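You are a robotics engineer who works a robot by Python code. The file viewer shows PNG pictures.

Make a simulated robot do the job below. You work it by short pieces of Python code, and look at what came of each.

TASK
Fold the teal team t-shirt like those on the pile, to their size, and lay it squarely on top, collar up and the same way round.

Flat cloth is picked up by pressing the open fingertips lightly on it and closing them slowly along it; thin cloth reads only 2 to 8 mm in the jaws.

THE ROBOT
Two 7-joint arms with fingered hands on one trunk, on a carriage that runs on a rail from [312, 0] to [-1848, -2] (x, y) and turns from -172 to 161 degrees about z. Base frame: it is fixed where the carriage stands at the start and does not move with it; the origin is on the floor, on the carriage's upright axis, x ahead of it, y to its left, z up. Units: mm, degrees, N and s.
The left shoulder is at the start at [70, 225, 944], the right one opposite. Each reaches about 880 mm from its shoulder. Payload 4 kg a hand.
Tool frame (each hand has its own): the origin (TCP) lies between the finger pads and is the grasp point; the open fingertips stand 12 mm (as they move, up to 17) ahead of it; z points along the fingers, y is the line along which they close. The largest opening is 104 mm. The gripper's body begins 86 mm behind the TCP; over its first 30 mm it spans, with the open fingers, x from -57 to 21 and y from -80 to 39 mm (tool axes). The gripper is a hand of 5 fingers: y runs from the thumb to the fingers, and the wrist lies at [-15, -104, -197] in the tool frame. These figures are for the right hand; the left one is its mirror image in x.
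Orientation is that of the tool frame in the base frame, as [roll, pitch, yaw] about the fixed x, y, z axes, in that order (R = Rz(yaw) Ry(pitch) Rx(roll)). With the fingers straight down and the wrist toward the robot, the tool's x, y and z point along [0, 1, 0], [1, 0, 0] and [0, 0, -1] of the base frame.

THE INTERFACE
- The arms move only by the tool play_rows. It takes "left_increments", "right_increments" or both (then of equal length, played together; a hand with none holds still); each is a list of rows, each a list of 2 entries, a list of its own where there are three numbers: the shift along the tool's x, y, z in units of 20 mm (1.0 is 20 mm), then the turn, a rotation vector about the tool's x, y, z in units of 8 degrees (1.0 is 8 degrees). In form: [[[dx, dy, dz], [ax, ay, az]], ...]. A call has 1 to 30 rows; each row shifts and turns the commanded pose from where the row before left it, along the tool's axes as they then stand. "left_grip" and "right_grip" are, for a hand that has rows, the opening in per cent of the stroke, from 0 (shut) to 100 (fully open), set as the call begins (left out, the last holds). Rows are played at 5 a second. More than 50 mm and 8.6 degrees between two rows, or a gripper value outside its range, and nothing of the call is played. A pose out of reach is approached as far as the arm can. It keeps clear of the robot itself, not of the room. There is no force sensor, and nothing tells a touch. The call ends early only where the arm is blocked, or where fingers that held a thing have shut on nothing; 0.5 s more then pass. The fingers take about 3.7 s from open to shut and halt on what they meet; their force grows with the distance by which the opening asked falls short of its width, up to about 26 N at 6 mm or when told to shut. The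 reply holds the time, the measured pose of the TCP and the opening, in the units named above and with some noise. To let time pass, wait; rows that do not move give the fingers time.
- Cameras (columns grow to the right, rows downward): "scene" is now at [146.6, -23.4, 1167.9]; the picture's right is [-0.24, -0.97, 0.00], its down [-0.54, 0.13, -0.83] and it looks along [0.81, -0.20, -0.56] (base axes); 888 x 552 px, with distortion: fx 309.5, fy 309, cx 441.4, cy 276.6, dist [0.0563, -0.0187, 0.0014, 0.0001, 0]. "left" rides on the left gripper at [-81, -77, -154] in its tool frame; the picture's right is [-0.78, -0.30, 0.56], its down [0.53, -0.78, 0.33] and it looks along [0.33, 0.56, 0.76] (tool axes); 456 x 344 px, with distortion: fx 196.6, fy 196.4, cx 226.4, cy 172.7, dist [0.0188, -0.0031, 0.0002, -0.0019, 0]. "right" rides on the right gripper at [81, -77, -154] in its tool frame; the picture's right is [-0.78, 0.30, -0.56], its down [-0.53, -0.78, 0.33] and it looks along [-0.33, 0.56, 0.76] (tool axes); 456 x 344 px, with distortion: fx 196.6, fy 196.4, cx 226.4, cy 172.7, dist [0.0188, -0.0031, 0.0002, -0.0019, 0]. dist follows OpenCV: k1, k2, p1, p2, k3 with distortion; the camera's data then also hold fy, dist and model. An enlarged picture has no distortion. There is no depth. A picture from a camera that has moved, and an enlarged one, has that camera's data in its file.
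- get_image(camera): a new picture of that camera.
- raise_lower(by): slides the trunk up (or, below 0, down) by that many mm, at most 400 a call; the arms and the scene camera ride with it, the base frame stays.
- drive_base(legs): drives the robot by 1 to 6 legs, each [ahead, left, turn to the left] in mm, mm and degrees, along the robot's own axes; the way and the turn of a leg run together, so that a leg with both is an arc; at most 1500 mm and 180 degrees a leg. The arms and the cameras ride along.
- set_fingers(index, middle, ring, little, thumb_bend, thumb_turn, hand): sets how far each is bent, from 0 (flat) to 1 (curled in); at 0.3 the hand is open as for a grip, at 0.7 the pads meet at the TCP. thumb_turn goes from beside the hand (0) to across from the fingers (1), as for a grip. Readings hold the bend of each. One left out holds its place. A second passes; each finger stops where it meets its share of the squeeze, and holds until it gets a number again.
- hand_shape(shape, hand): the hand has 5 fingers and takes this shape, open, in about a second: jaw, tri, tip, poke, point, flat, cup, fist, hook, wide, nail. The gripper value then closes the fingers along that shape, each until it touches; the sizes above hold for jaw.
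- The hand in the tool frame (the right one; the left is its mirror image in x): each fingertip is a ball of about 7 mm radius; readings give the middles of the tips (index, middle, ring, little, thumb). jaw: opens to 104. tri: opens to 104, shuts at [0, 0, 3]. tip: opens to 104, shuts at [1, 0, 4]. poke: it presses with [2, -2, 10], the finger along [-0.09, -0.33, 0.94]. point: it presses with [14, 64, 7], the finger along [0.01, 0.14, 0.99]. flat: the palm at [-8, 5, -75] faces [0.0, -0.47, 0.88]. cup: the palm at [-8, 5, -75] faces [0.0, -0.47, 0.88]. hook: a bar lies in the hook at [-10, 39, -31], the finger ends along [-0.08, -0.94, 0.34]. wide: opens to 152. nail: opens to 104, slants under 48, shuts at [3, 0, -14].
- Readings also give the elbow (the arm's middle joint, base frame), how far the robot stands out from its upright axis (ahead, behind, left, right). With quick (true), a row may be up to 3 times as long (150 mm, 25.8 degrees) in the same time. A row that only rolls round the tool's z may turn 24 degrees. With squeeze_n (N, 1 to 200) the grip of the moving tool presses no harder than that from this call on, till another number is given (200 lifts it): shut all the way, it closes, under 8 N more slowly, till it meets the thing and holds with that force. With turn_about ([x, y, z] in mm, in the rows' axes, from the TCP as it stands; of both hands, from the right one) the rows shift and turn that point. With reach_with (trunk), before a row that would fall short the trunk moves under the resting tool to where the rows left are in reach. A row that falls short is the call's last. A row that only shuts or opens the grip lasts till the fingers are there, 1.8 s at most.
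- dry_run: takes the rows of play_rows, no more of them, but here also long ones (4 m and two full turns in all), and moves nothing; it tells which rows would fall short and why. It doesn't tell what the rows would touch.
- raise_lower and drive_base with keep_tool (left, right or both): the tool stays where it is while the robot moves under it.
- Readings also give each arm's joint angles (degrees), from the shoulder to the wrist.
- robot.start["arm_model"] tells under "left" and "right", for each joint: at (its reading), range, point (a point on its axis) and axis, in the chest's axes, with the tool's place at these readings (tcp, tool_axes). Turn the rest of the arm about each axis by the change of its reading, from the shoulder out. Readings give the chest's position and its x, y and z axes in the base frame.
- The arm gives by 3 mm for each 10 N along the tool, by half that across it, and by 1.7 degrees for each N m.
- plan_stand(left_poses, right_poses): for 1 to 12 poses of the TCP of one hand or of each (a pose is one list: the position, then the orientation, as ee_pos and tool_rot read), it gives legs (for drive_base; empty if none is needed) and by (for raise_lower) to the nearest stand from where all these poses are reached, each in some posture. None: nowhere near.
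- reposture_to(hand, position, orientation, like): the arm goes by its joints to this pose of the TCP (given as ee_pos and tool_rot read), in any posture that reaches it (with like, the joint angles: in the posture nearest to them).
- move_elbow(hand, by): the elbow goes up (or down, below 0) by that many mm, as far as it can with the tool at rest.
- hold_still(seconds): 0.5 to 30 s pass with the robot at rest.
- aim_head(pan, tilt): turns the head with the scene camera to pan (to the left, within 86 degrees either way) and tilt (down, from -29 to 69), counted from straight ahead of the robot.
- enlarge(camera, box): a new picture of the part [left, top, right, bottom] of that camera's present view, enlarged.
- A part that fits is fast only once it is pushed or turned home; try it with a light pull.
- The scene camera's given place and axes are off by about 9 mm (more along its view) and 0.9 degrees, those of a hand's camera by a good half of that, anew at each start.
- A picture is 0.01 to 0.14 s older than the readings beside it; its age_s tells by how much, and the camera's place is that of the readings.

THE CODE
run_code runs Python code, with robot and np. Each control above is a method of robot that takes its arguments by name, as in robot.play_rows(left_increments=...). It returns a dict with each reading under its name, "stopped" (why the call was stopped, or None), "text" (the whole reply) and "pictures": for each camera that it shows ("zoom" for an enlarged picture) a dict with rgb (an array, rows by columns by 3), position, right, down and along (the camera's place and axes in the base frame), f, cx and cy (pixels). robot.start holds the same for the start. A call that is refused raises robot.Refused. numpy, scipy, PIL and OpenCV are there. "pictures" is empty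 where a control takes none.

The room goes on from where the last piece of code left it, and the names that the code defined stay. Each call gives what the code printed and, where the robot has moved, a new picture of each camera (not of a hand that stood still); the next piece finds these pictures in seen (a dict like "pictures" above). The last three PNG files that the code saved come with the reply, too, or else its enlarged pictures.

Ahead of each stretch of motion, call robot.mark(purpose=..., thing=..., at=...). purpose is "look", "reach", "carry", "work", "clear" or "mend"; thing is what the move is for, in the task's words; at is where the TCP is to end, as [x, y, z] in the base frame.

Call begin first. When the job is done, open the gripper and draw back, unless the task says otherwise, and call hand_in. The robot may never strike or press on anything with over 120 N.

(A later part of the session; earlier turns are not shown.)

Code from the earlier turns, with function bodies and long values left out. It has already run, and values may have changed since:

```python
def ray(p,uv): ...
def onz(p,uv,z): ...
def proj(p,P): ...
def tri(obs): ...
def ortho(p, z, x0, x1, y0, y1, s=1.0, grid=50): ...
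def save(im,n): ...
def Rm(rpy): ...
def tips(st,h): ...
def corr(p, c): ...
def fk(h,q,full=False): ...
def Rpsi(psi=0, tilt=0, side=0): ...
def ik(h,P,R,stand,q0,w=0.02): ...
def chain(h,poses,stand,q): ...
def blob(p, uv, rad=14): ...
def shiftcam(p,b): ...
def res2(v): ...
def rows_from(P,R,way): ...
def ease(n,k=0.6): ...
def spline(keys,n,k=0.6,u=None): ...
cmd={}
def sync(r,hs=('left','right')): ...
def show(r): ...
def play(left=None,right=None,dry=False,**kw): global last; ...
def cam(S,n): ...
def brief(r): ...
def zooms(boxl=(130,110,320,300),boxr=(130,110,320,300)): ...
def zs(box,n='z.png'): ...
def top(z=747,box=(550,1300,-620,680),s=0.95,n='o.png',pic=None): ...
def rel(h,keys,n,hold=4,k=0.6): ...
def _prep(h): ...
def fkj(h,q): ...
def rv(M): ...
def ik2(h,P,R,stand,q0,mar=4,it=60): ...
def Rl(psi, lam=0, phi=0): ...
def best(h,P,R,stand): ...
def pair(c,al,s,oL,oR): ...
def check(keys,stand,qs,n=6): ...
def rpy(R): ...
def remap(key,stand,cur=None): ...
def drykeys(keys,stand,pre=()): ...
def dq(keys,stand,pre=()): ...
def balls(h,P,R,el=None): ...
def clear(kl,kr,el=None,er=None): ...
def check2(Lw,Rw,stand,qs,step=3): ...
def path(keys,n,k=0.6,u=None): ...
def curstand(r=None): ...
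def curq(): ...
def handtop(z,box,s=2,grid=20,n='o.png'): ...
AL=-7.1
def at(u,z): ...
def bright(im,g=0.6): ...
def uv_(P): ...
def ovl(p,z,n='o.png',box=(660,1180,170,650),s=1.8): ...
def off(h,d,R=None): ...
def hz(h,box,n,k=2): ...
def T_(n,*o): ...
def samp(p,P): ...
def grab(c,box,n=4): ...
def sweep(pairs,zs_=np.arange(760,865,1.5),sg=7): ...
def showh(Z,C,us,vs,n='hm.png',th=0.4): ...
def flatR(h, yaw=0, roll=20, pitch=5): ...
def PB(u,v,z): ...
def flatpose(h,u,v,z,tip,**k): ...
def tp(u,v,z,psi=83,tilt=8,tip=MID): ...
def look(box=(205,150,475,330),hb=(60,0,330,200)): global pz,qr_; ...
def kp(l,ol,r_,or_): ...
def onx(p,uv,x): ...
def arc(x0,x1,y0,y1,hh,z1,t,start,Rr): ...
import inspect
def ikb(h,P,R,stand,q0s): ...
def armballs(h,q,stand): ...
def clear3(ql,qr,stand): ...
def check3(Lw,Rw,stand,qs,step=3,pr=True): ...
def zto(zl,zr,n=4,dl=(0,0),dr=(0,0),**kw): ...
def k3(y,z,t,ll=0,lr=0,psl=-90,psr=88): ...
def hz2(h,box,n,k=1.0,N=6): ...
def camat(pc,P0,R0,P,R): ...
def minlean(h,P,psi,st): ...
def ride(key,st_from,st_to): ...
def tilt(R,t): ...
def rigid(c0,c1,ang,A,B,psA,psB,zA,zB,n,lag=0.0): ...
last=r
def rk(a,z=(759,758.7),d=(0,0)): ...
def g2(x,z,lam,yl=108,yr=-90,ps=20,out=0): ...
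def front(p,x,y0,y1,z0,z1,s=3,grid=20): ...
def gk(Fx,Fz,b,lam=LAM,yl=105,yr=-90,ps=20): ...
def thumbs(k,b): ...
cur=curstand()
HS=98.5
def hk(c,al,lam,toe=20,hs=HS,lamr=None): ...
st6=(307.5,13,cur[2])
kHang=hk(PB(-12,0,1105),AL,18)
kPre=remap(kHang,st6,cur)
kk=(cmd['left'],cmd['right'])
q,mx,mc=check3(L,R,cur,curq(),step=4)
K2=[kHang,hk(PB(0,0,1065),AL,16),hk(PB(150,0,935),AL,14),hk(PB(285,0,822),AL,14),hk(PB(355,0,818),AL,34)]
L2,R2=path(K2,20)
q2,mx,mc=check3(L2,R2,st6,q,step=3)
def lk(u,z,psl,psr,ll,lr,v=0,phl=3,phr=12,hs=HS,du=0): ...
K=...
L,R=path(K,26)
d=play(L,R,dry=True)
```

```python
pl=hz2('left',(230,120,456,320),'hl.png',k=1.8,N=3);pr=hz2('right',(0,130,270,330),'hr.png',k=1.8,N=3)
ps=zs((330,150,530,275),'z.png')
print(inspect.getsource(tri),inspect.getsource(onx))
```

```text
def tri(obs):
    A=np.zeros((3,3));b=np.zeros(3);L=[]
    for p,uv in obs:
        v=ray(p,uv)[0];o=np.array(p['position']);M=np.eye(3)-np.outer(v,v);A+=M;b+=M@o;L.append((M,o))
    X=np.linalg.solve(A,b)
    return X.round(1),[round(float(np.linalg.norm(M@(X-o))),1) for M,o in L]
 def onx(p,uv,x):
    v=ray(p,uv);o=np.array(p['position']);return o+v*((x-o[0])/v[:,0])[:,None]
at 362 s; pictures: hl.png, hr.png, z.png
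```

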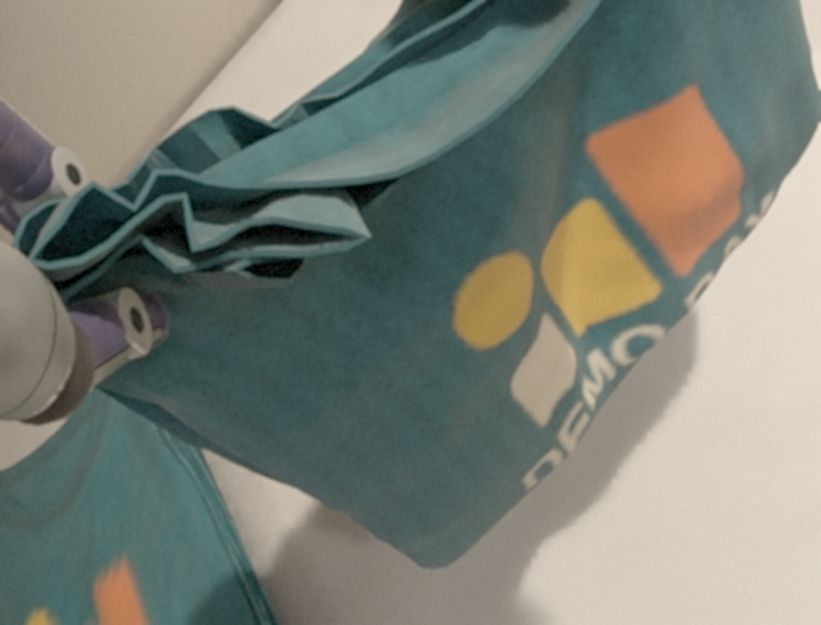

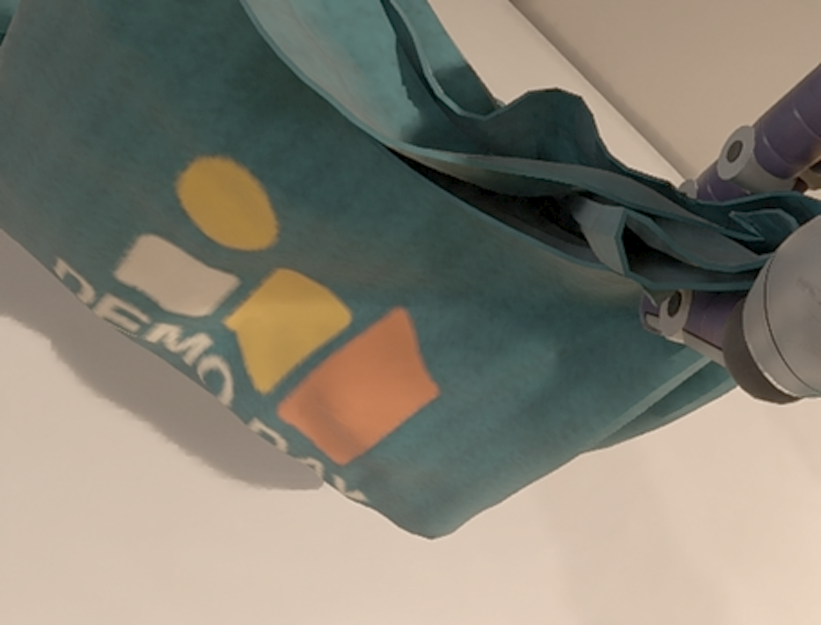

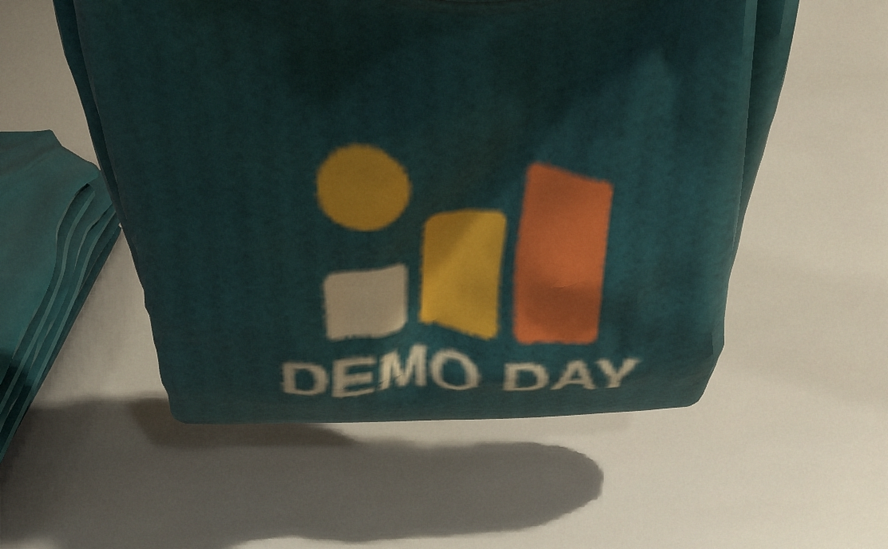

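```python
for n,o in (('BL',[(ps,(176,419)),(pl,(432,566))]),('BR',[(ps,(697,404)),(pr,(432,538))]),('circle',[(ps,(363,187)),(pl,(493,300)),(pr,(227,202))]),('orange TR',[(ps,(612,184)),(pl,(695,87)),(pr,(438,392))]),('orange BL',[(ps,(517,343)),(pl,(682,276)),(pr,(278,414))])):
    print(n,tri(o))
print(cmd['left'][0],cmd['right'][0],tips(last,'left')[[0,1,4]].round(1),tips(last,'right')[[0,1,4]].round(1))
print(onx(ps,[(176,419),(440,418),(697,404)],760))
```

```text
BL (array([753.3, 167.5, 838.1]), [0.6, 0.6])
BR (array([769.3, -94.1, 835.6]), [7.0, 7.0])
circle (array([747.9,  65.7, 978.3]), [1.0, 2.1, 1.6])
orange TR (array([747.6, -34.8, 979.5]), [0.9, 2.6, 1.7])
orange BL (array([741. ,   1.7, 899.9]), [0.6, 1.7, 1.6])
[ 768.43760043  143.43999646 1095.        ] [ 761.56239957  -53.43999646 1095.        ] [[ 773.4  133.2 1092.8]
 [ 778.9  151.3 1093.8]
 [ 759.1  145.8 1089.2]] [[ 765.8  -43.3 1093.3]
 [ 769.2  -59.7 1094.1]
 [ 750.2  -54.9 1087.8]]
[[760.         169.26786907 831.17245138]
 [760.          39.21908776 832.32202513]
 [760.         -85.6953779  842.54389565]]
at 362 s; pictures: none, as the robot has not moved
```

```python
cur=curstand();st6=(309,12,cur[2])
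kHang=lk(-10,1097,-12,28,12,12,v=4)
kPre=remap(kHang,st6,cur);print([k[0].round(0) for k in kPre])
L,R=path([(cmd['left'],cmd['right']),kp((745,270,1098),(-22,16,-12),(715,75,1098),(17,16,5)),kPre],17)
q,mx,mc=check3(L,R,cur,curq(),pr=False);print(mx,mc)
d=play(L,R,dry=True)
if 'every row' in d['text'] and mc>20:
    r=play(L,R);brief(r)
    r=robot.drive_base(legs=[[309-cur[0]+1,0,12-cur[1]]]);last=r;sync(r);print(r['stopped'],curstand());show(r)
    print(uv_(cmd['left'][0]),uv_(cmd['right'][0]))
```

```text
[array([ 682.,  436., 1097.]), array([ 619.,  249., 1097.])]
0.09558876075902224 42.15068489222705
every row is in reach
left fingertips at the last pose, as now bent (base frame): [[686.0, 425.0, 1094.0], [692.0, 443.0, 1096.0], [695.0, 459.0, 1099.0], [699.0, 473.0, 1112.0], [672.0, 438.0, 1093.0]]
right fingertips at the last pose, as now bent (base frame): [[623.0, 258.0, 1093.0], [625.0, 242.0, 1094.0], [626.0, 224.0, 1098.0], [629.0, 210.0, 1111.0], [606.0, 247.0, 1090.0]]
l cmd z 1097.0 dev [ 0.2 -0.4  0.4] rot [168.4, -3.0, 66.4] gap 0.0 tips [[6.5, 5.1], [4.3, 4.7], [-11.9, 3.6]] None
r cmd z 1097.0 dev [ 0.1  0.4 -0.6] rot [168.3, 3.2, 106.0] gap 0.0 tips [[5.7, 4.2], [4.0, 3.6], [-14.4, 3.4]] None
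None (307.4, np.float64(12.075149213687517), 1125.6)
t 368.3 stopped None
left [735.9, 535.4, 1096.6] [168.5, -3.0, 78.2] gap 0.0 dev [0. 0. 0.] q [ 85.  84. -60. 100.  98. -67.  -8.]
   tips [[-7.8, 6.5, 5.1], [11.3, 4.3, 4.7], [27.7, 1.3, 1.0], [42.5, 1.7, -12.5], [-2.1, -11.9, 3.6]] z [1092.5 1093.4 1097.3 1111.4 1090.6]
right [711.4, 341.3, 1096.2] [168.4, 3.2, 117.8] gap 0.0 dev [0. 0. 0.] q [116. -16. -88.  83.  67. -86.  84.]
   tips [[7.2, 5.7, 4.2], [-9.5, 4.0, 3.6], [-27.4, -0.9, 0.0], [-42.0, 2.1, -12.2], [1.5, -14.4, 3.4]] z [1092.8 1094.  1097.5 1110.9 1089.9]
[[ -12.  103. 1097.]] [[ -12.  -92. 1096.]]
at 369 s; pictures: scene, right, left
```

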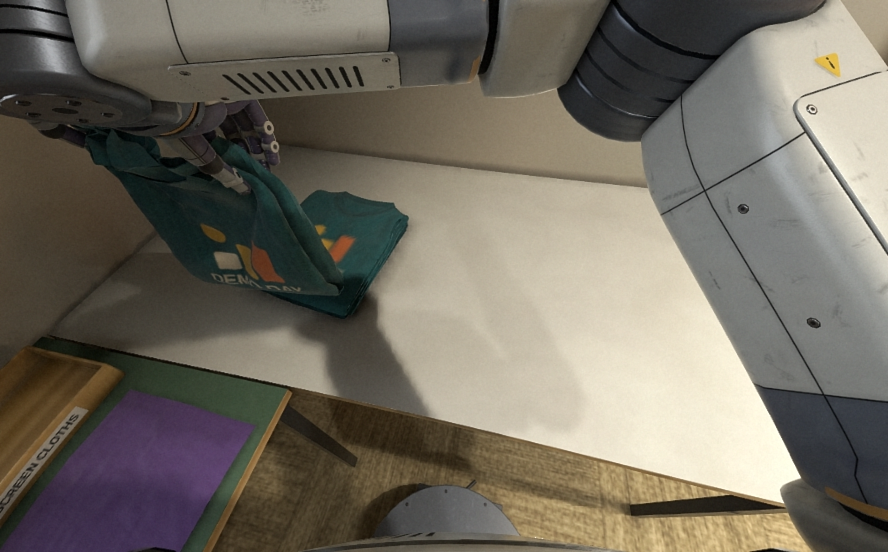

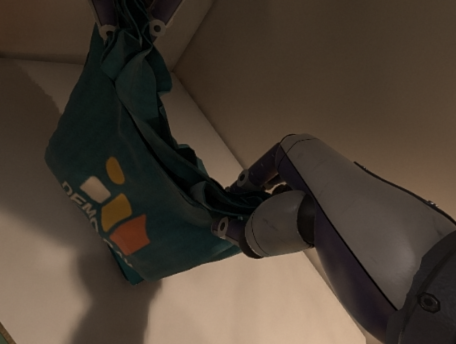

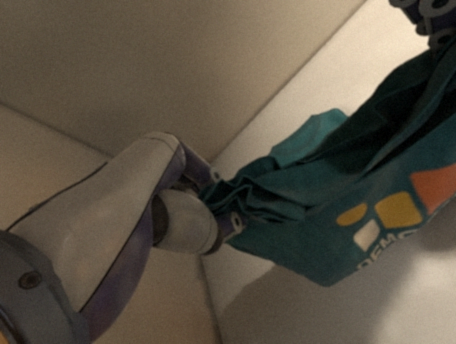

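```python
r=robot.raise_lower(by=1040-curstand()[2],keep_tool='both');last=r;sync(r);print(r['stopped'],curstand());show(r)
print(uv_(cmd['left'][0]),uv_(cmd['right'][0]))
ps=zs((100,120,420,330),'z.png')
pl=hz2('left',(200,140,456,330),'hl.png',k=1.8,N=2);pr=hz2('right',(0,60,270,310),'hr.png',k=1.8,N=2)
```

```text
None (306.7, np.float64(12.087553785731549), 1042.1)
t 371.7 stopped None
left [735.6, 535.1, 1098.0] [168.4, -3.0, 78.3] gap 0.0 dev [0. 0. 0.] q [ 95.  76. -54.  92.  96. -82.  -6.]
   tips [[-7.8, 6.5, 5.1], [11.3, 4.3, 4.7], [27.7, 1.3, 1.0], [42.5, 1.7, -12.5], [-2.1, -11.9, 3.6]] z [1093.9 1094.9 1098.7 1112.8 1092. ]
right [711.0, 341.3, 1097.8] [168.3, 3.2, 117.8] gap 0.0 dev [0. 0. 0.] q [122. -16. -81.  74.  72. -89.  74.]
   tips [[7.2, 5.7, 4.2], [-9.5, 4.0, 3.6], [-27.4, -0.9, 0.0], [-42.0, 2.1, -12.2], [1.5, -14.4, 3.4]] z [1094.4 1095.6 1099.1 1112.5 1091.5]
[[ -12.  103. 1098.]] [[ -13.  -92. 1098.]]
at 372 s; pictures: scene, z.png, hl.png, hr.png
```

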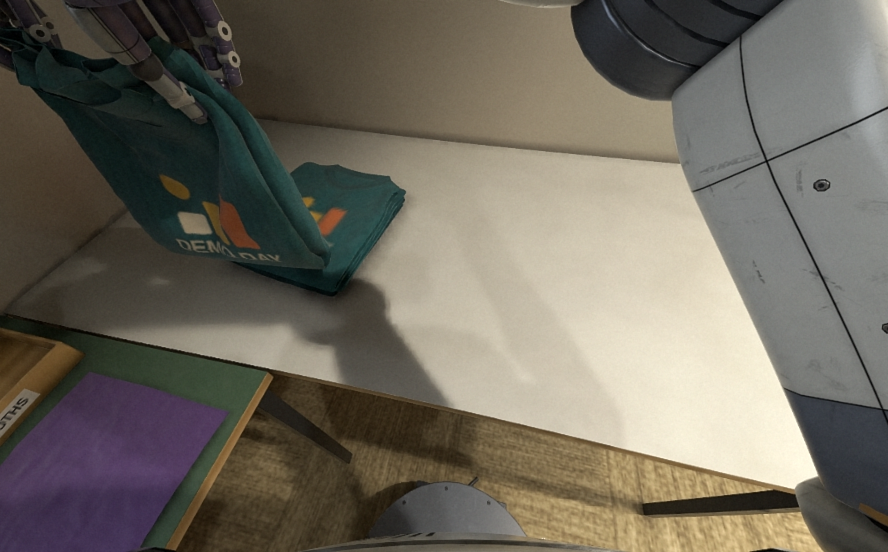

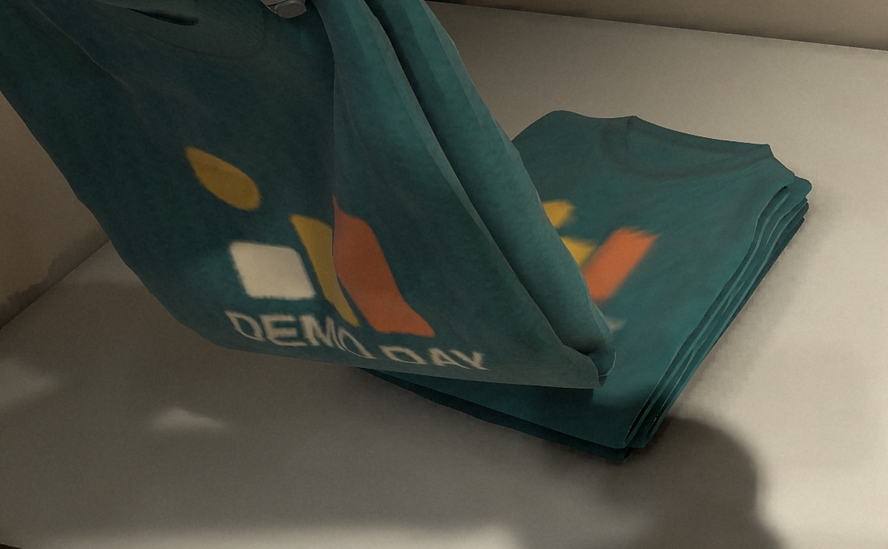

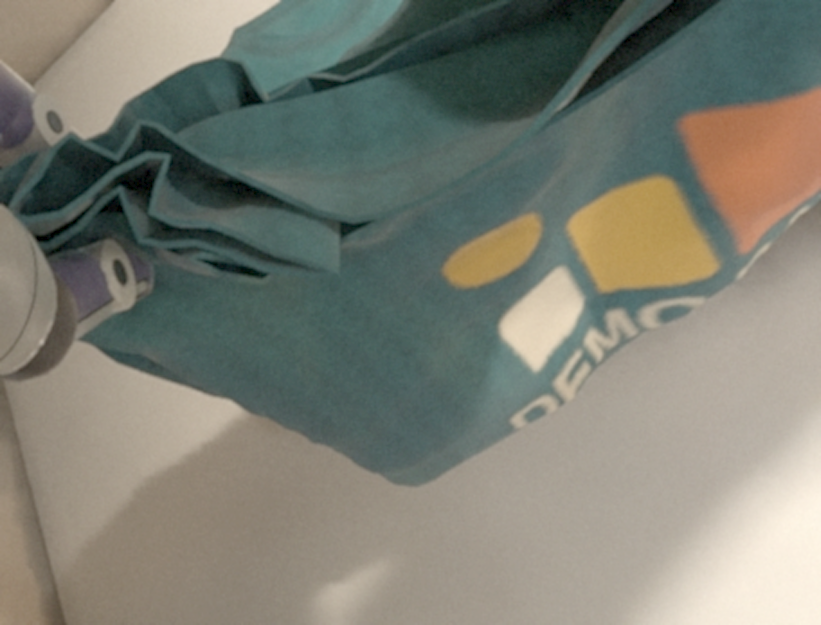

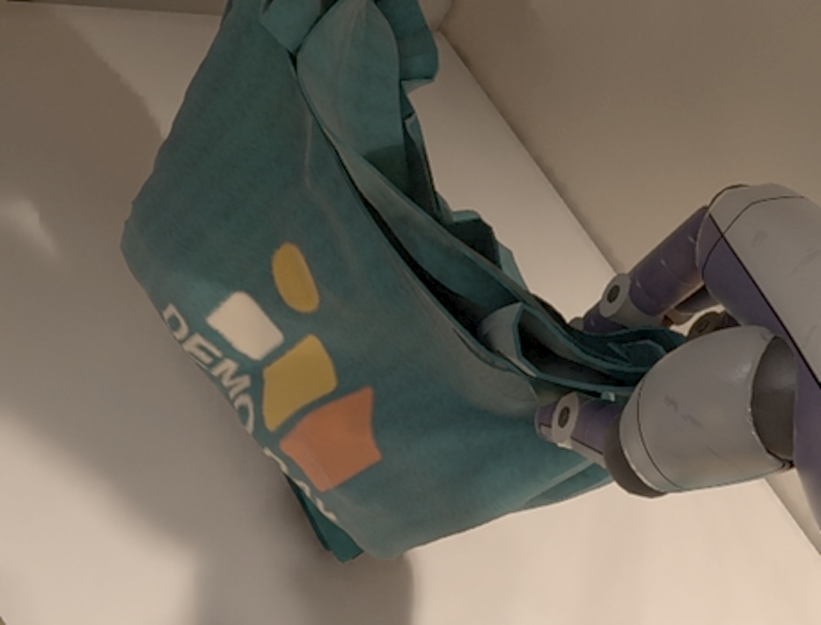

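```python
T_('BL',(ps,(205,335)),(pl,(410,486)),(pr,(124,245)))
T_('BR',(ps,(597,387)),(pr,(385,559)))
T_('circle',(ps,(224,178)),(pl,(492,250)),(pr,(296,278)))
T_('white TR',(ps,(294,249)),(pl,(564,267)),(pr,(284,335)))
T_('orange BR',(ps,(434,336)),(pr,(330,491)))
T_('D',(ps,(228,313)),(pl,(513,421)),(pr,(168,305)))
print('pile NR',uv_(onz(ps,[(625,445),(420,385),(360,367)],788)),uv_(onz(ps,[(632,117),(769,145),(558,111)],790)))
```

```text
BL [699. 560. 851.] [-52. 123. 851.] [2.1, 3.8, 3.5]
BR [717.4 292.8 847.1] [  -0. -140.  847.] [1.9, 1.9]
circle [712.8 457.5 977.9] [-25.  23. 978.] [0.5, 2.1, 1.6]
white TR [709.1 442.2 936.3] [-27.   7. 936.] [0.7, 2.7, 2.3]
orange BR [691.2 356.5 908.2] [-34. -80. 908.] [3.2, 3.2]
D [686.6 497.1 895.9] [-56.  59. 896.] [1.4, 2.1, 0.8]
pile NR [[  -4. -142.  788.]
 [  -6.   24.  788.]
 [  -7.   77.  788.]] [[334.  54. 790.]
 [336. -90. 790.]
 [320. 128. 790.]]
at 372 s; pictures: none, as the robot has not moved
```

```python
k=lk(3,1078,-25,20,13,13,v=1,phl=-12,phr=6,du=5)
L,R=path([(cmd['left'],cmd['right']),k],7)
q,mx,mc=check3(L,R,curstand(),curq(),pr=False);print(mx,mc)
d=play(L,R,dry=True)
if 'every row' in d['text'] and mc>15:
    r=play(L+[k[0]]*2,R+[k[1]]*2);brief(r)
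    ps=zs((100,120,420,330),'z.png')
    pl=hz2('left',(200,140,456,330),'hl.png',k=1.8,N=2);pr=hz2('right',(0,60,270,310),'hr.png',k=1.8,N=2)
```

```text
0.09105343029051081 42.69328249455664
every row is in reach
left fingertips at the last pose, as now bent (base frame): [[757.0, 519.0, 1074.0], [764.0, 537.0, 1076.0], [767.0, 553.0, 1078.0], [771.0, 567.0, 1092.0], [744.0, 532.0, 1072.0]]
right fingertips at the last pose, as now bent (base frame): [[724.0, 343.0, 1073.0], [728.0, 327.0, 1074.0], [728.0, 309.0, 1078.0], [733.0, 296.0, 1091.0], [708.0, 331.0, 1070.0]]
l cmd z 1078.0 dev [-1.3  0.1 -0.4] rot [167.4, -2.9, 65.5] gap 0.0 tips [[6.5, 5.1], [4.3, 4.7], [-11.9, 3.6]] None
r cmd z 1078.0 dev [-0.3 -0.3 -1.2] rot [167.4, 3.0, 110.0] gap 0.0 tips [[5.7, 4.2], [4.0, 3.6], [-14.4, 3.4]] None
at 374 s; pictures: scene, right, left, z.png, hl.png, hr.png
```

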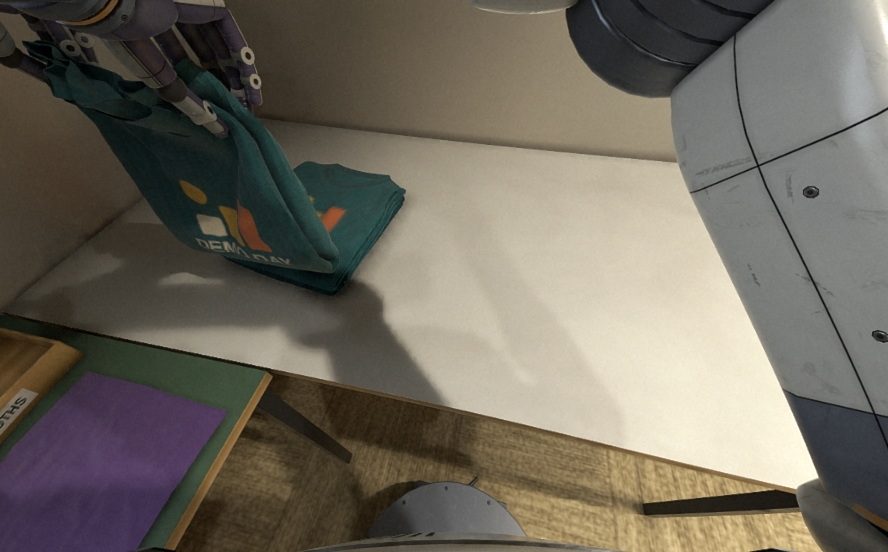

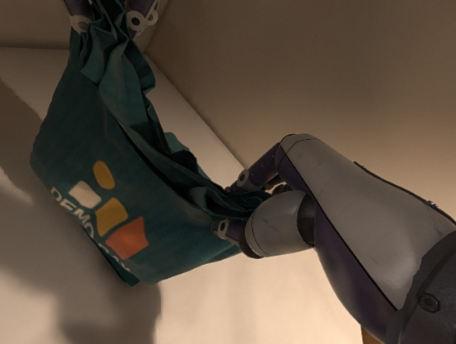

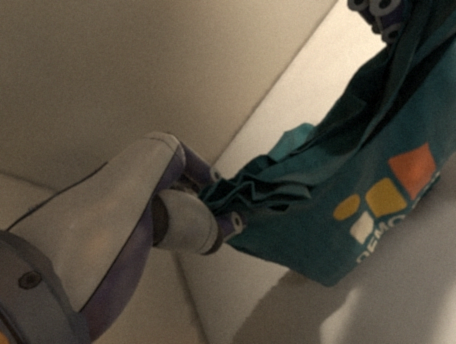

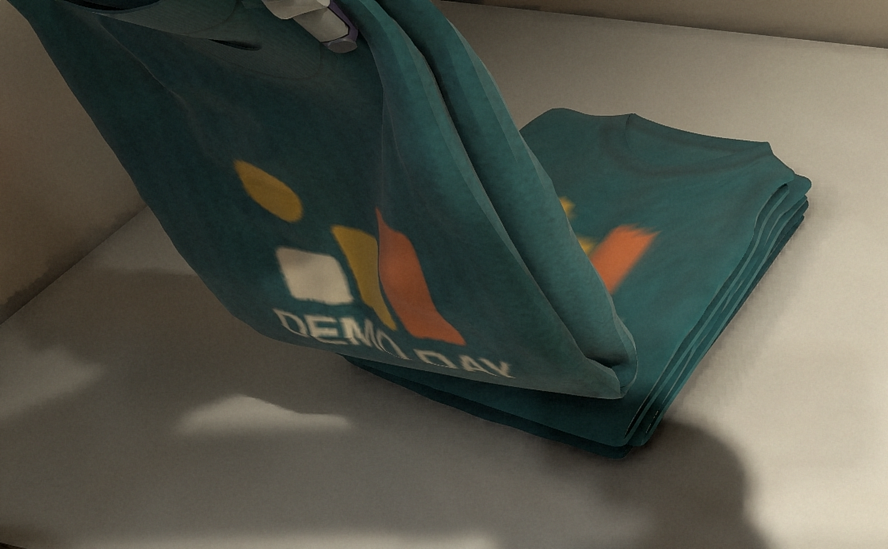

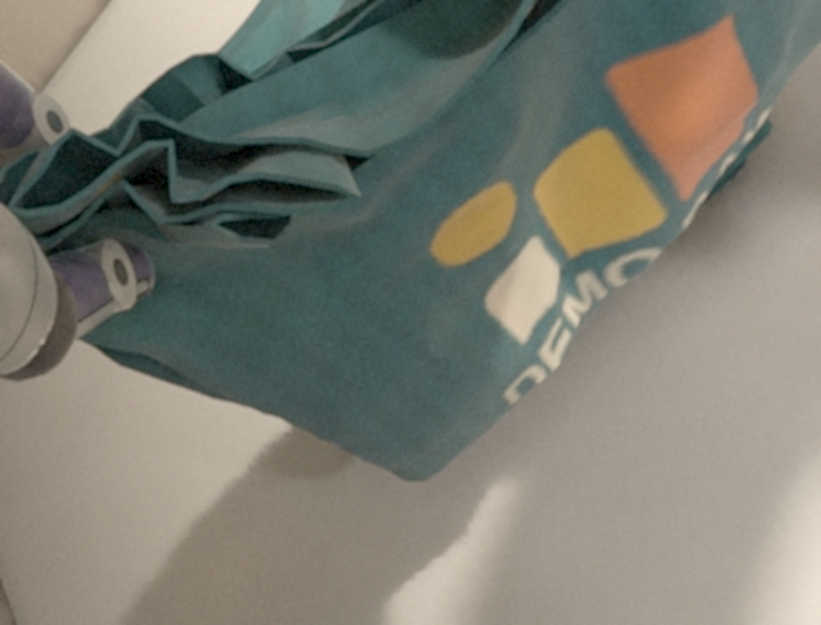

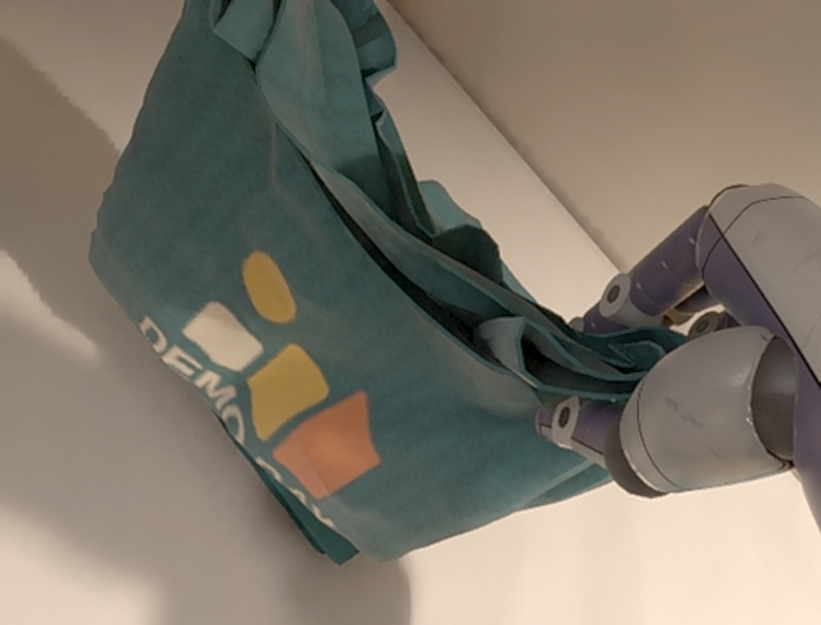

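```python
T_('BL',(ps,(262,333)),(pl,(418,479)),(pr,(92,260)))
T_('BR',(ps,(621,397)),(pr,(385,560)))
T_('circle',(ps,(268,190)),(pl,(473,223)),(pr,(269,287)))
T_('D',(ps,(275,310)),(pl,(505,396)),(pr,(146,316)))
T_('orange BR',(ps,(465,345)),(pl,(757,103)),(pr,(322,498)))
T_('pile NR',(ps,(625,445)),(pr,(340,564)))
print(uv_(onz(pr,(340,564),785)),uv_(onz(pl,(771,125),785)))
print(uv_(cmd['left'][0]),uv_(cmd['right'][0]))
```

```text
BL [727.  557.  822.9] [-23. 124. 823.] [1.5, 2.6, 3.6]
BR [725.  287.  824.9] [   8. -145.  825.] [0.4, 0.4]
circle [726.2 453.3 958.5] [-11.  21. 958.] [0.4, 1.7, 1.4]
D [708.7 495.4 874.4] [-34.  60. 874.] [1.1, 2.4, 1.3]
orange BR [699.6 351.1 891.2] [-25. -84. 891.] [3.1, 3.0, 3.5]
pile NR [721.6 298.8 771.6] [   3. -133.  772.] [0.3, 0.3]
[[  -2. -131.  785.]] [[  -3. -126.  785.]]
[[   8.  100. 1078.]] [[  -2.  -98. 1078.]]
at 374 s; pictures: none, as the robot has not moved
```

```python
ks=[(cmd['left'],cmd['right']),lk(5,1062,-26,18,13,13,v=6,phl=-12,phr=6,du=13),lk(14,1044,-26,18,13,13,v=6,phl=-12,phr=6,du=12),lk(46,1021,-25,18,13,13,v=5,phl=-10,phr=6,du=8),lk(102,988,-23,19,13,13,v=2,phl=-8,phr=8,du=3)]
L,R=path(ks,14,k=0.4,u=[0,0.25,0.43,0.68,1])
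q,mx,mc=check3(L,R,curstand(),curq(),pr=False);print(mx,mc)
d=play(L,R,dry=True)
if 'every row' in d['text'] and mc>15:
    r=play(L,R);brief(r)
    ps=zs((140,120,420,320),'z.png')
    pl=hz2('left',(200,140,456,344),'hl.png',k=1.8,N=2);pr=hz2('right',(0,100,270,344),'hr.png',k=1.8,N=2)
```

```text
0.0827178027354402 45.559915820705285
right hand would fall short: row 1, 2, 3 (row 1: the arm would meet the robot's body; short by 3.0 mm and 0.0 degrees; another posture of the arm reaches the last pose; with reach_with the robot looks for a place from which the rows are in reach)
left fingertips at the last pose, as now bent (base frame): [[854.0, 508.0, 984.0], [860.0, 526.0, 986.0], [862.0, 542.0, 989.0], [866.0, 556.0, 1002.0], [840.0, 521.0, 982.0]]
right fingertips at the last pose, as now bent (base frame): [[825.0, 332.0, 983.0], [828.0, 315.0, 984.0], [828.0, 297.0, 988.0], [833.0, 284.0, 1001.0], [808.0, 320.0, 980.0]]
at 374 s; pictures: scene
```

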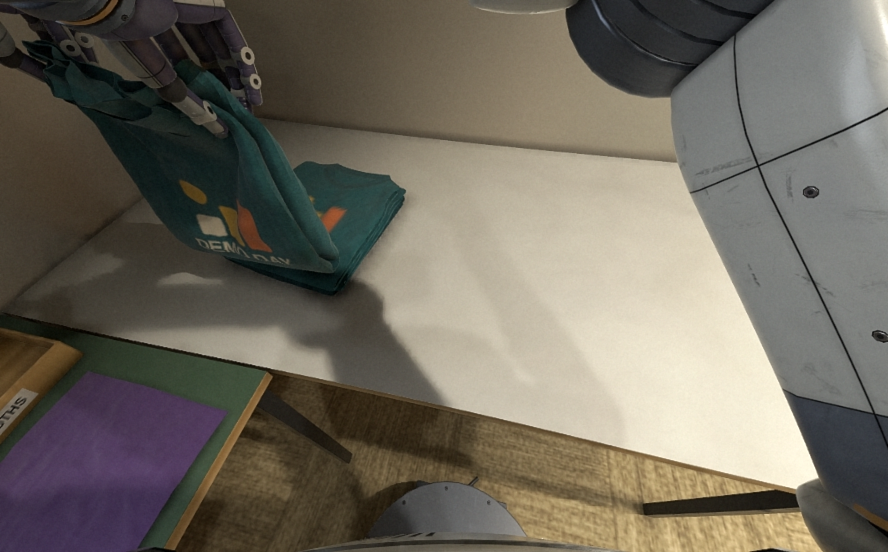

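```python
ks=[(cmd['left'],cmd['right']),lk(5,1062,-27,20,13,13,v=6,phl=-12,phr=32,du=13),lk(14,1044,-27,20,13,13,v=6,phl=-12,phr=32,du=12),lk(46,1021,-25,20,13,13,v=5,phl=-10,phr=24,du=8),lk(102,988,-23,20,13,13,v=2,phl=-8,phr=12,du=3)]
L,R=path(ks,14,k=0.4,u=[0,0.25,0.43,0.68,1])
q,mx,mc=check3(L,R,curstand(),curq(),pr=False);print(mx,mc)
d=play(L,R,dry=True)
if 'every row' in d['text'] and mc>15:
    r=play(L,R);brief(r)
    ps=zs((140,120,420,320),'z.png')
    pl=hz2('left',(200,140,456,344),'hl.png',k=1.8,N=2);pr=hz2('right',(0,100,270,344),'hr.png',k=1.8,N=2)
```

```text
0.08204691551088734 49.77840616389223
every row is in reach
left fingertips at the last pose, as now bent (base frame): [[854.0, 508.0, 984.0], [860.0, 526.0, 986.0], [862.0, 542.0, 989.0], [866.0, 556.0, 1003.0], [840.0, 521.0, 982.0]]
right fingertips at the last pose, as now bent (base frame): [[825.0, 332.0, 983.0], [828.0, 315.0, 984.0], [829.0, 297.0, 987.0], [834.0, 284.0, 1000.0], [808.0, 319.0, 980.0]]
l cmd z 988.0 dev [-1.4 -0.4 -0.2] rot [167.6, -3.6, 67.1] gap 0.0 tips [[6.5, 5.1], [4.3, 4.7], [-11.9, 3.6]] None
r cmd z 988.0 dev [-0.4 -0.2 -1.1] rot [167.4, 1.6, 110.1] gap 0.0 tips [[5.7, 4.2], [4.0, 3.6], [-14.4, 3.4]] None
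at 380 s; pictures: scene, right, left, z.png, hl.png, hr.png
```

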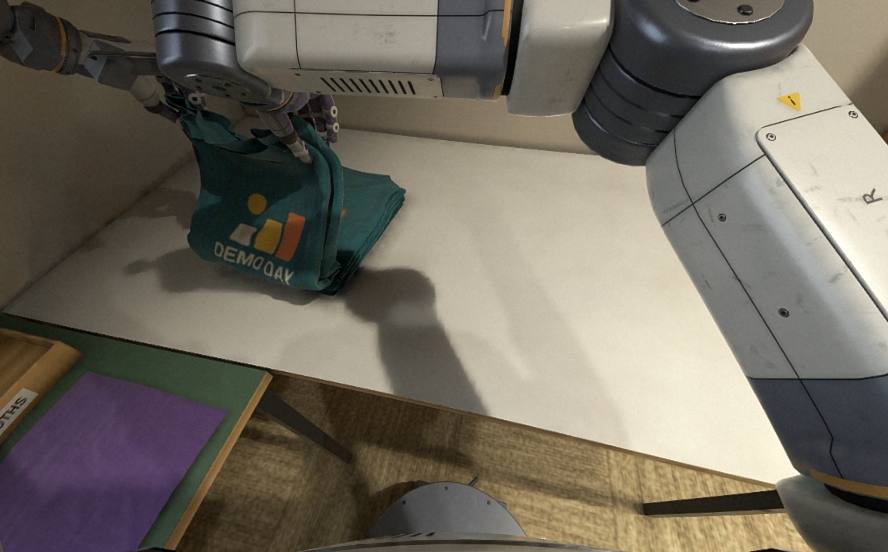

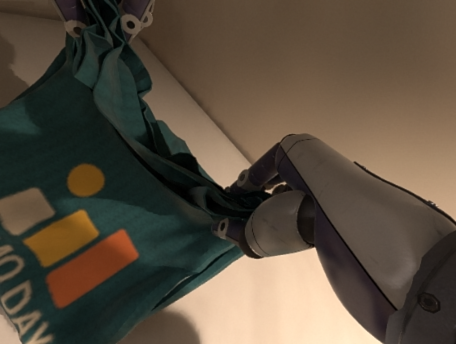

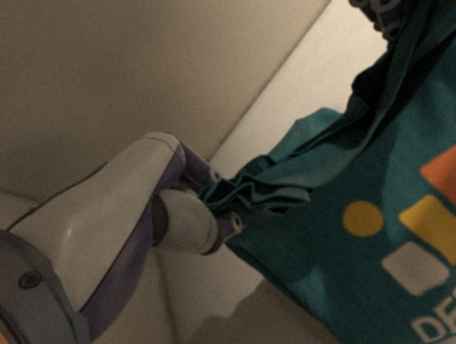

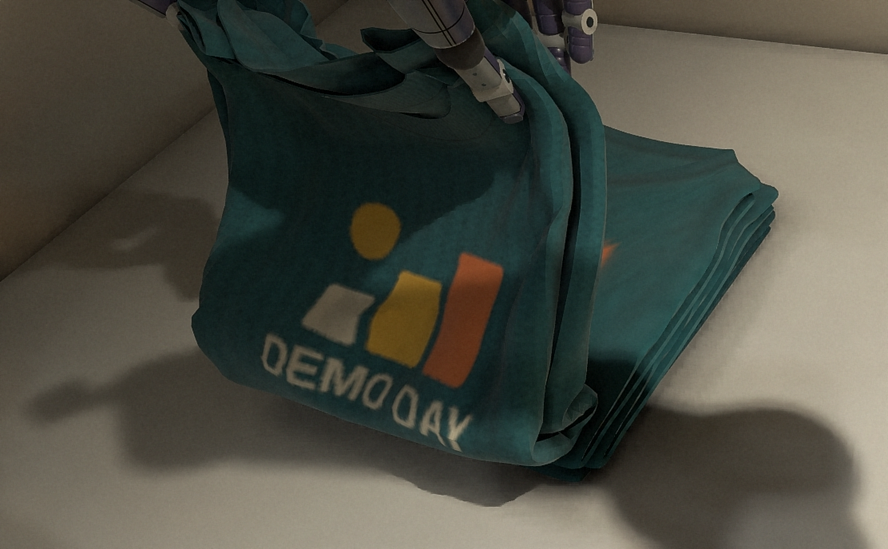

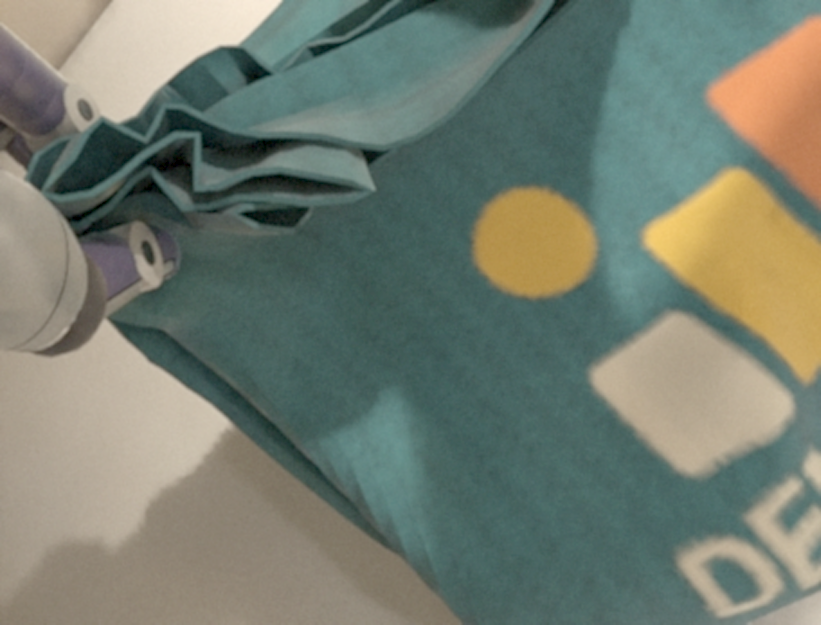

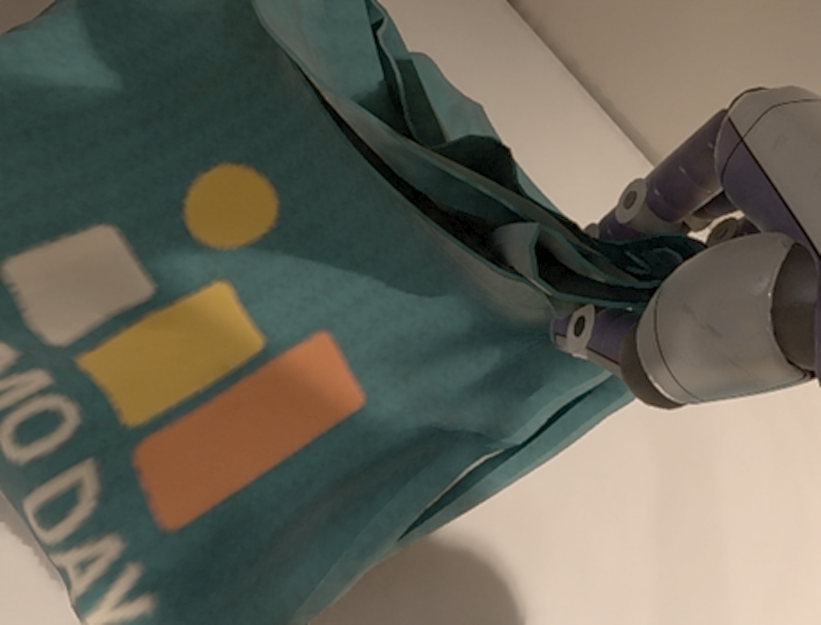

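```python
T_('circle',(ps,(375,231)),(pl,(535,242)),(pr,(230,206)))
T_('white BR',(ps,(352,345)),(pl,(795,412)),(pr,(60,345)))
T_('orange BR',(ps,(459,388)),(pr,(172,530)))
T_('D bot',(ps,(262,364)),(pl,(722,615)))
T_('Y bot',(ps,(458,449)),(pr,(118,622)))
for z in (795,805,815): print(z,uv_(onz(ps,[(192,330),(230,379),(350,421),(470,457),(540,465),(596,425),(594,393)],z)).tolist())
print(uv_(onz(ps,[(600,466),(735,151),(777,190)],788)))
```

```text
circle [801.3 445.7 879.6] [ 64.  22. 880.] [0.7, 2.2, 1.5]
white BR [737.2 441.7 840.6] [  1.  10. 841.] [0.9, 3.0, 2.3]
orange BR [722.3 359.5 838.1] [ -4. -73. 838.] [0.9, 0.9]
D bot [719.7 501.8 828.5] [-24.  68. 828.] [0.7, 0.7]
Y bot [695.  350.1 817.6] [-30. -86. 818.] [4.5, 4.5]
795 [[4.0, 180.0, 795.0], [-24.0, 119.0, 795.0], [-26.0, 16.0, 795.0], [-25.0, -76.0, 795.0], [-16.0, -122.0, 795.0], [24.0, -138.0, 795.0], [47.0, -123.0, 795.0]]
805 [[-1.0, 166.0, 805.0], [-28.0, 106.0, 805.0], [-31.0, 6.0, 805.0], [-30.0, -84.0, 805.0], [-21.0, -129.0, 805.0], [18.0, -145.0, 805.0], [41.0, -130.0, 805.0]]
815 [[-7.0, 153.0, 815.0], [-33.0, 94.0, 815.0], [-36.0, -4.0, 815.0], [-35.0, -92.0, 815.0], [-26.0, -136.0, 815.0], [12.0, -152.0, 815.0], [34.0, -137.0, 815.0]]
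[[  -0. -154.  788.]
 [ 338.  -90.  788.]
 [ 299. -147.  788.]]
at 380 s; pictures: none, as the robot has not moved
```

```python
ks=[(cmd['left'],cmd['right']),lk(162,974,-21,20,13,13,v=1,phl=-5,phr=10,du=0)]
L,R=path(ks,7)
d=play(L,R,dry=True)
if 'every row' in d['text']:
    r=play(L,R);brief(r)
    ps=zs((140,120,420,320),'z.png')
    pl=hz2('left',(200,140,456,344),'hl.png',k=1.8,N=2);pr=hz2('right',(0,100,270,344),'hr.png',k=1.8,N=2)
```

```text
every row is in reach
left fingertips at the last pose, as now bent (base frame): [[911.0, 500.0, 970.0], [916.0, 518.0, 972.0], [918.0, 535.0, 975.0], [921.0, 548.0, 989.0], [896.0, 512.0, 968.0]]
right fingertips at the last pose, as now bent (base frame): [[887.0, 323.0, 969.0], [891.0, 307.0, 970.0], [891.0, 289.0, 974.0], [896.0, 275.0, 987.0], [871.0, 311.0, 966.0]]
l cmd z 974.0 dev [-1.2 -0.   0.1] rot [167.5, -4.0, 69.1] gap 0.0 tips [[6.5, 5.1], [4.3, 4.7], [-11.9, 3.6]] None
r cmd z 974.0 dev [-1.  -0.1 -1.3] rot [167.3, 2.0, 110.1] gap 0.0 tips [[5.7, 4.2], [4.0, 3.6], [-14.4, 3.4]] None
at 382 s; pictures: scene, right, left, z.png, hl.png, hr.png
```

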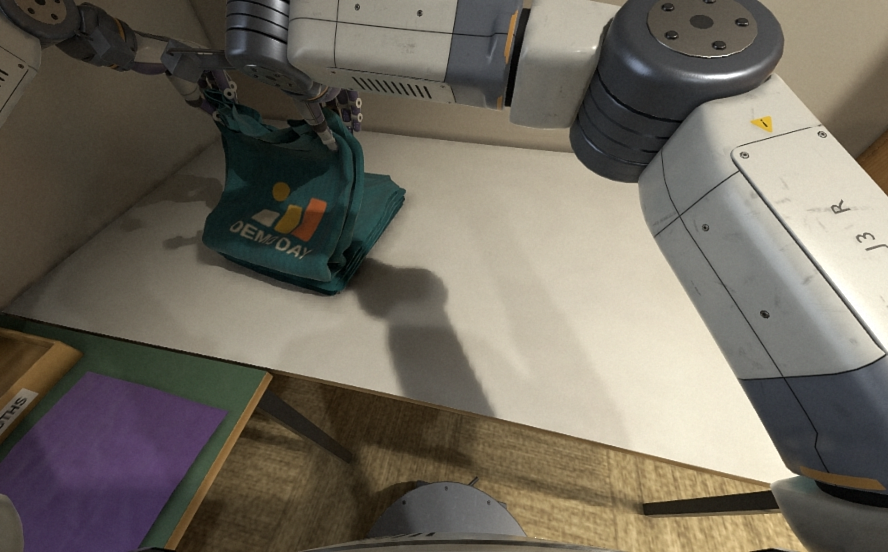

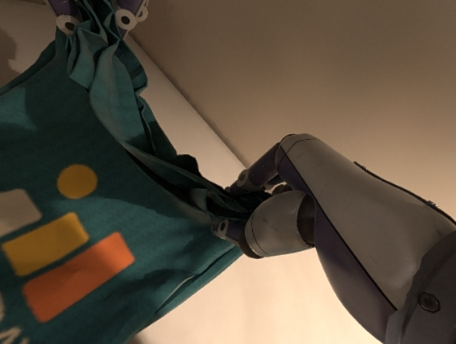

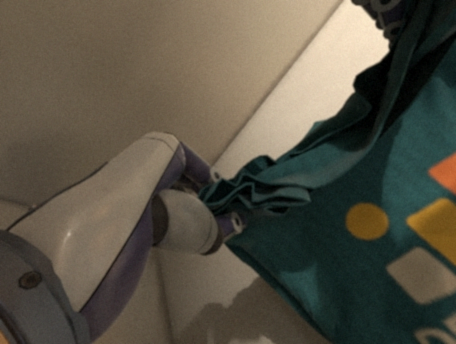

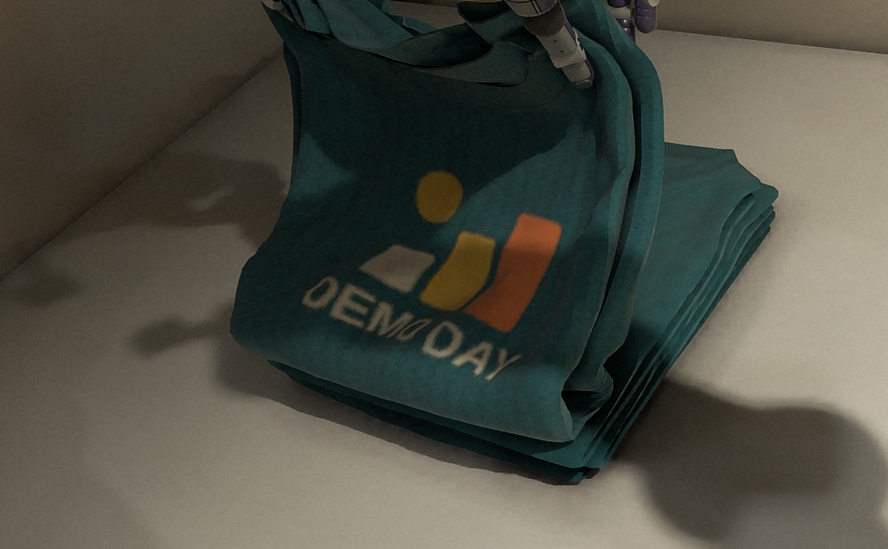

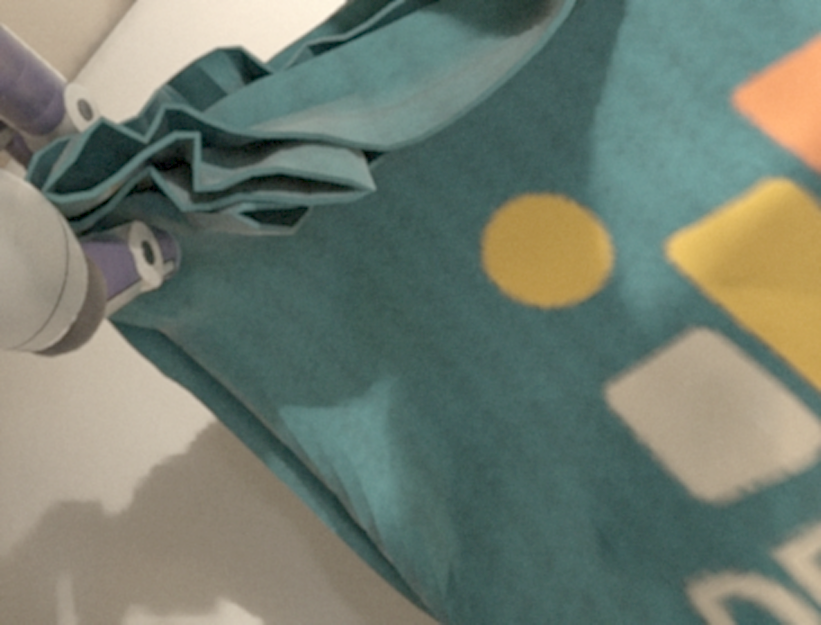

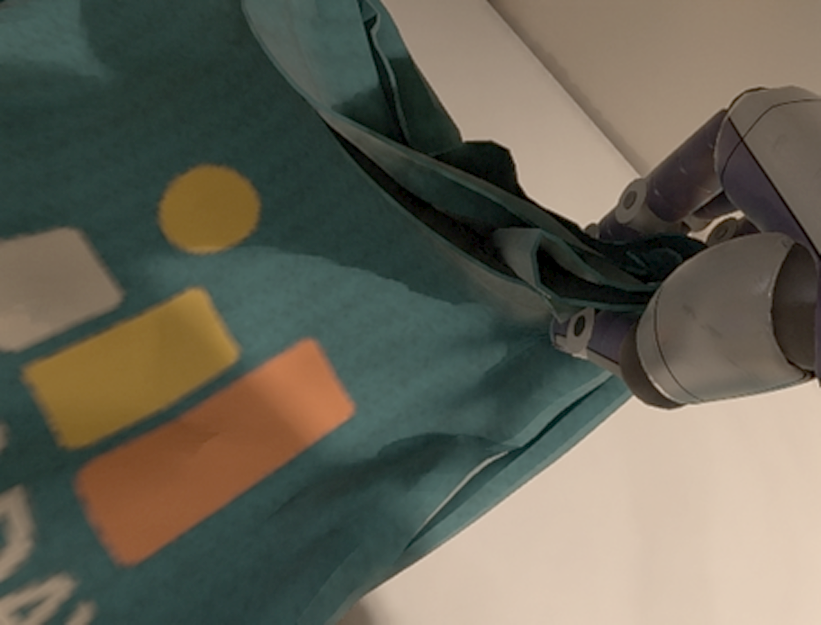

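```python
T_('circle',(ps,(439,196)),(pl,(547,250)),(pr,(209,209)))
T_('white BL',(ps,(360,268)),(pl,(710,502)))
T_('orange BR',(ps,(508,332)),(pr,(124,565)))
for z in (795,805,815): print(z,uv_(onz(ps,[(230,325),(245,349),(300,368),(400,402),(500,430),(572,441),(611,385)],z)).tolist())
print('pile near edge',uv_(onz(ps,[(272,364),(400,422),(500,452),(584,466)],785)).tolist())
print('pile foot',uv_(onz(ps,[(298,384),(400,432),(500,470),(578,484)],745)).tolist())
save(ovl(ps,805,None),'o.png')
```

```text
circle [855.9 437.1 867.6] [119.  21. 868.] [0.7, 2.2, 1.6]
white BL [792.8 466.8 851.6] [ 53.  42. 852.] [1.3, 1.3]
orange BR [770.9 352.2 838.7] [ 45. -74. 839.] [0.2, 0.2]
795 [[17.0, 158.0, 795.0], [2.0, 130.0, 795.0], [0.0, 80.0, 795.0], [-2.0, -5.0, 795.0], [-1.0, -82.0, 795.0], [7.0, -131.0, 795.0], [57.0, -130.0, 795.0]]
805 [[11.0, 145.0, 805.0], [-4.0, 117.0, 805.0], [-5.0, 69.0, 805.0], [-8.0, -14.0, 805.0], [-6.0, -89.0, 805.0], [1.0, -137.0, 805.0], [50.0, -137.0, 805.0]]
815 [[5.0, 131.0, 815.0], [-9.0, 105.0, 815.0], [-11.0, 57.0, 815.0], [-13.0, -24.0, 815.0], [-12.0, -97.0, 815.0], [-4.0, -144.0, 815.0], [44.0, -144.0, 815.0]]
pile near edge [[2.0, 113.0, 785.0], [-11.0, -6.0, 785.0], [-11.0, -84.0, 785.0], [-2.0, -142.0, 785.0]]
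pile foot [[14.0, 128.0, 745.0], [1.0, 25.0, 745.0], [-4.0, -63.0, 745.0], [4.0, -121.0, 745.0]]
at 382 s; pictures: o.png
```

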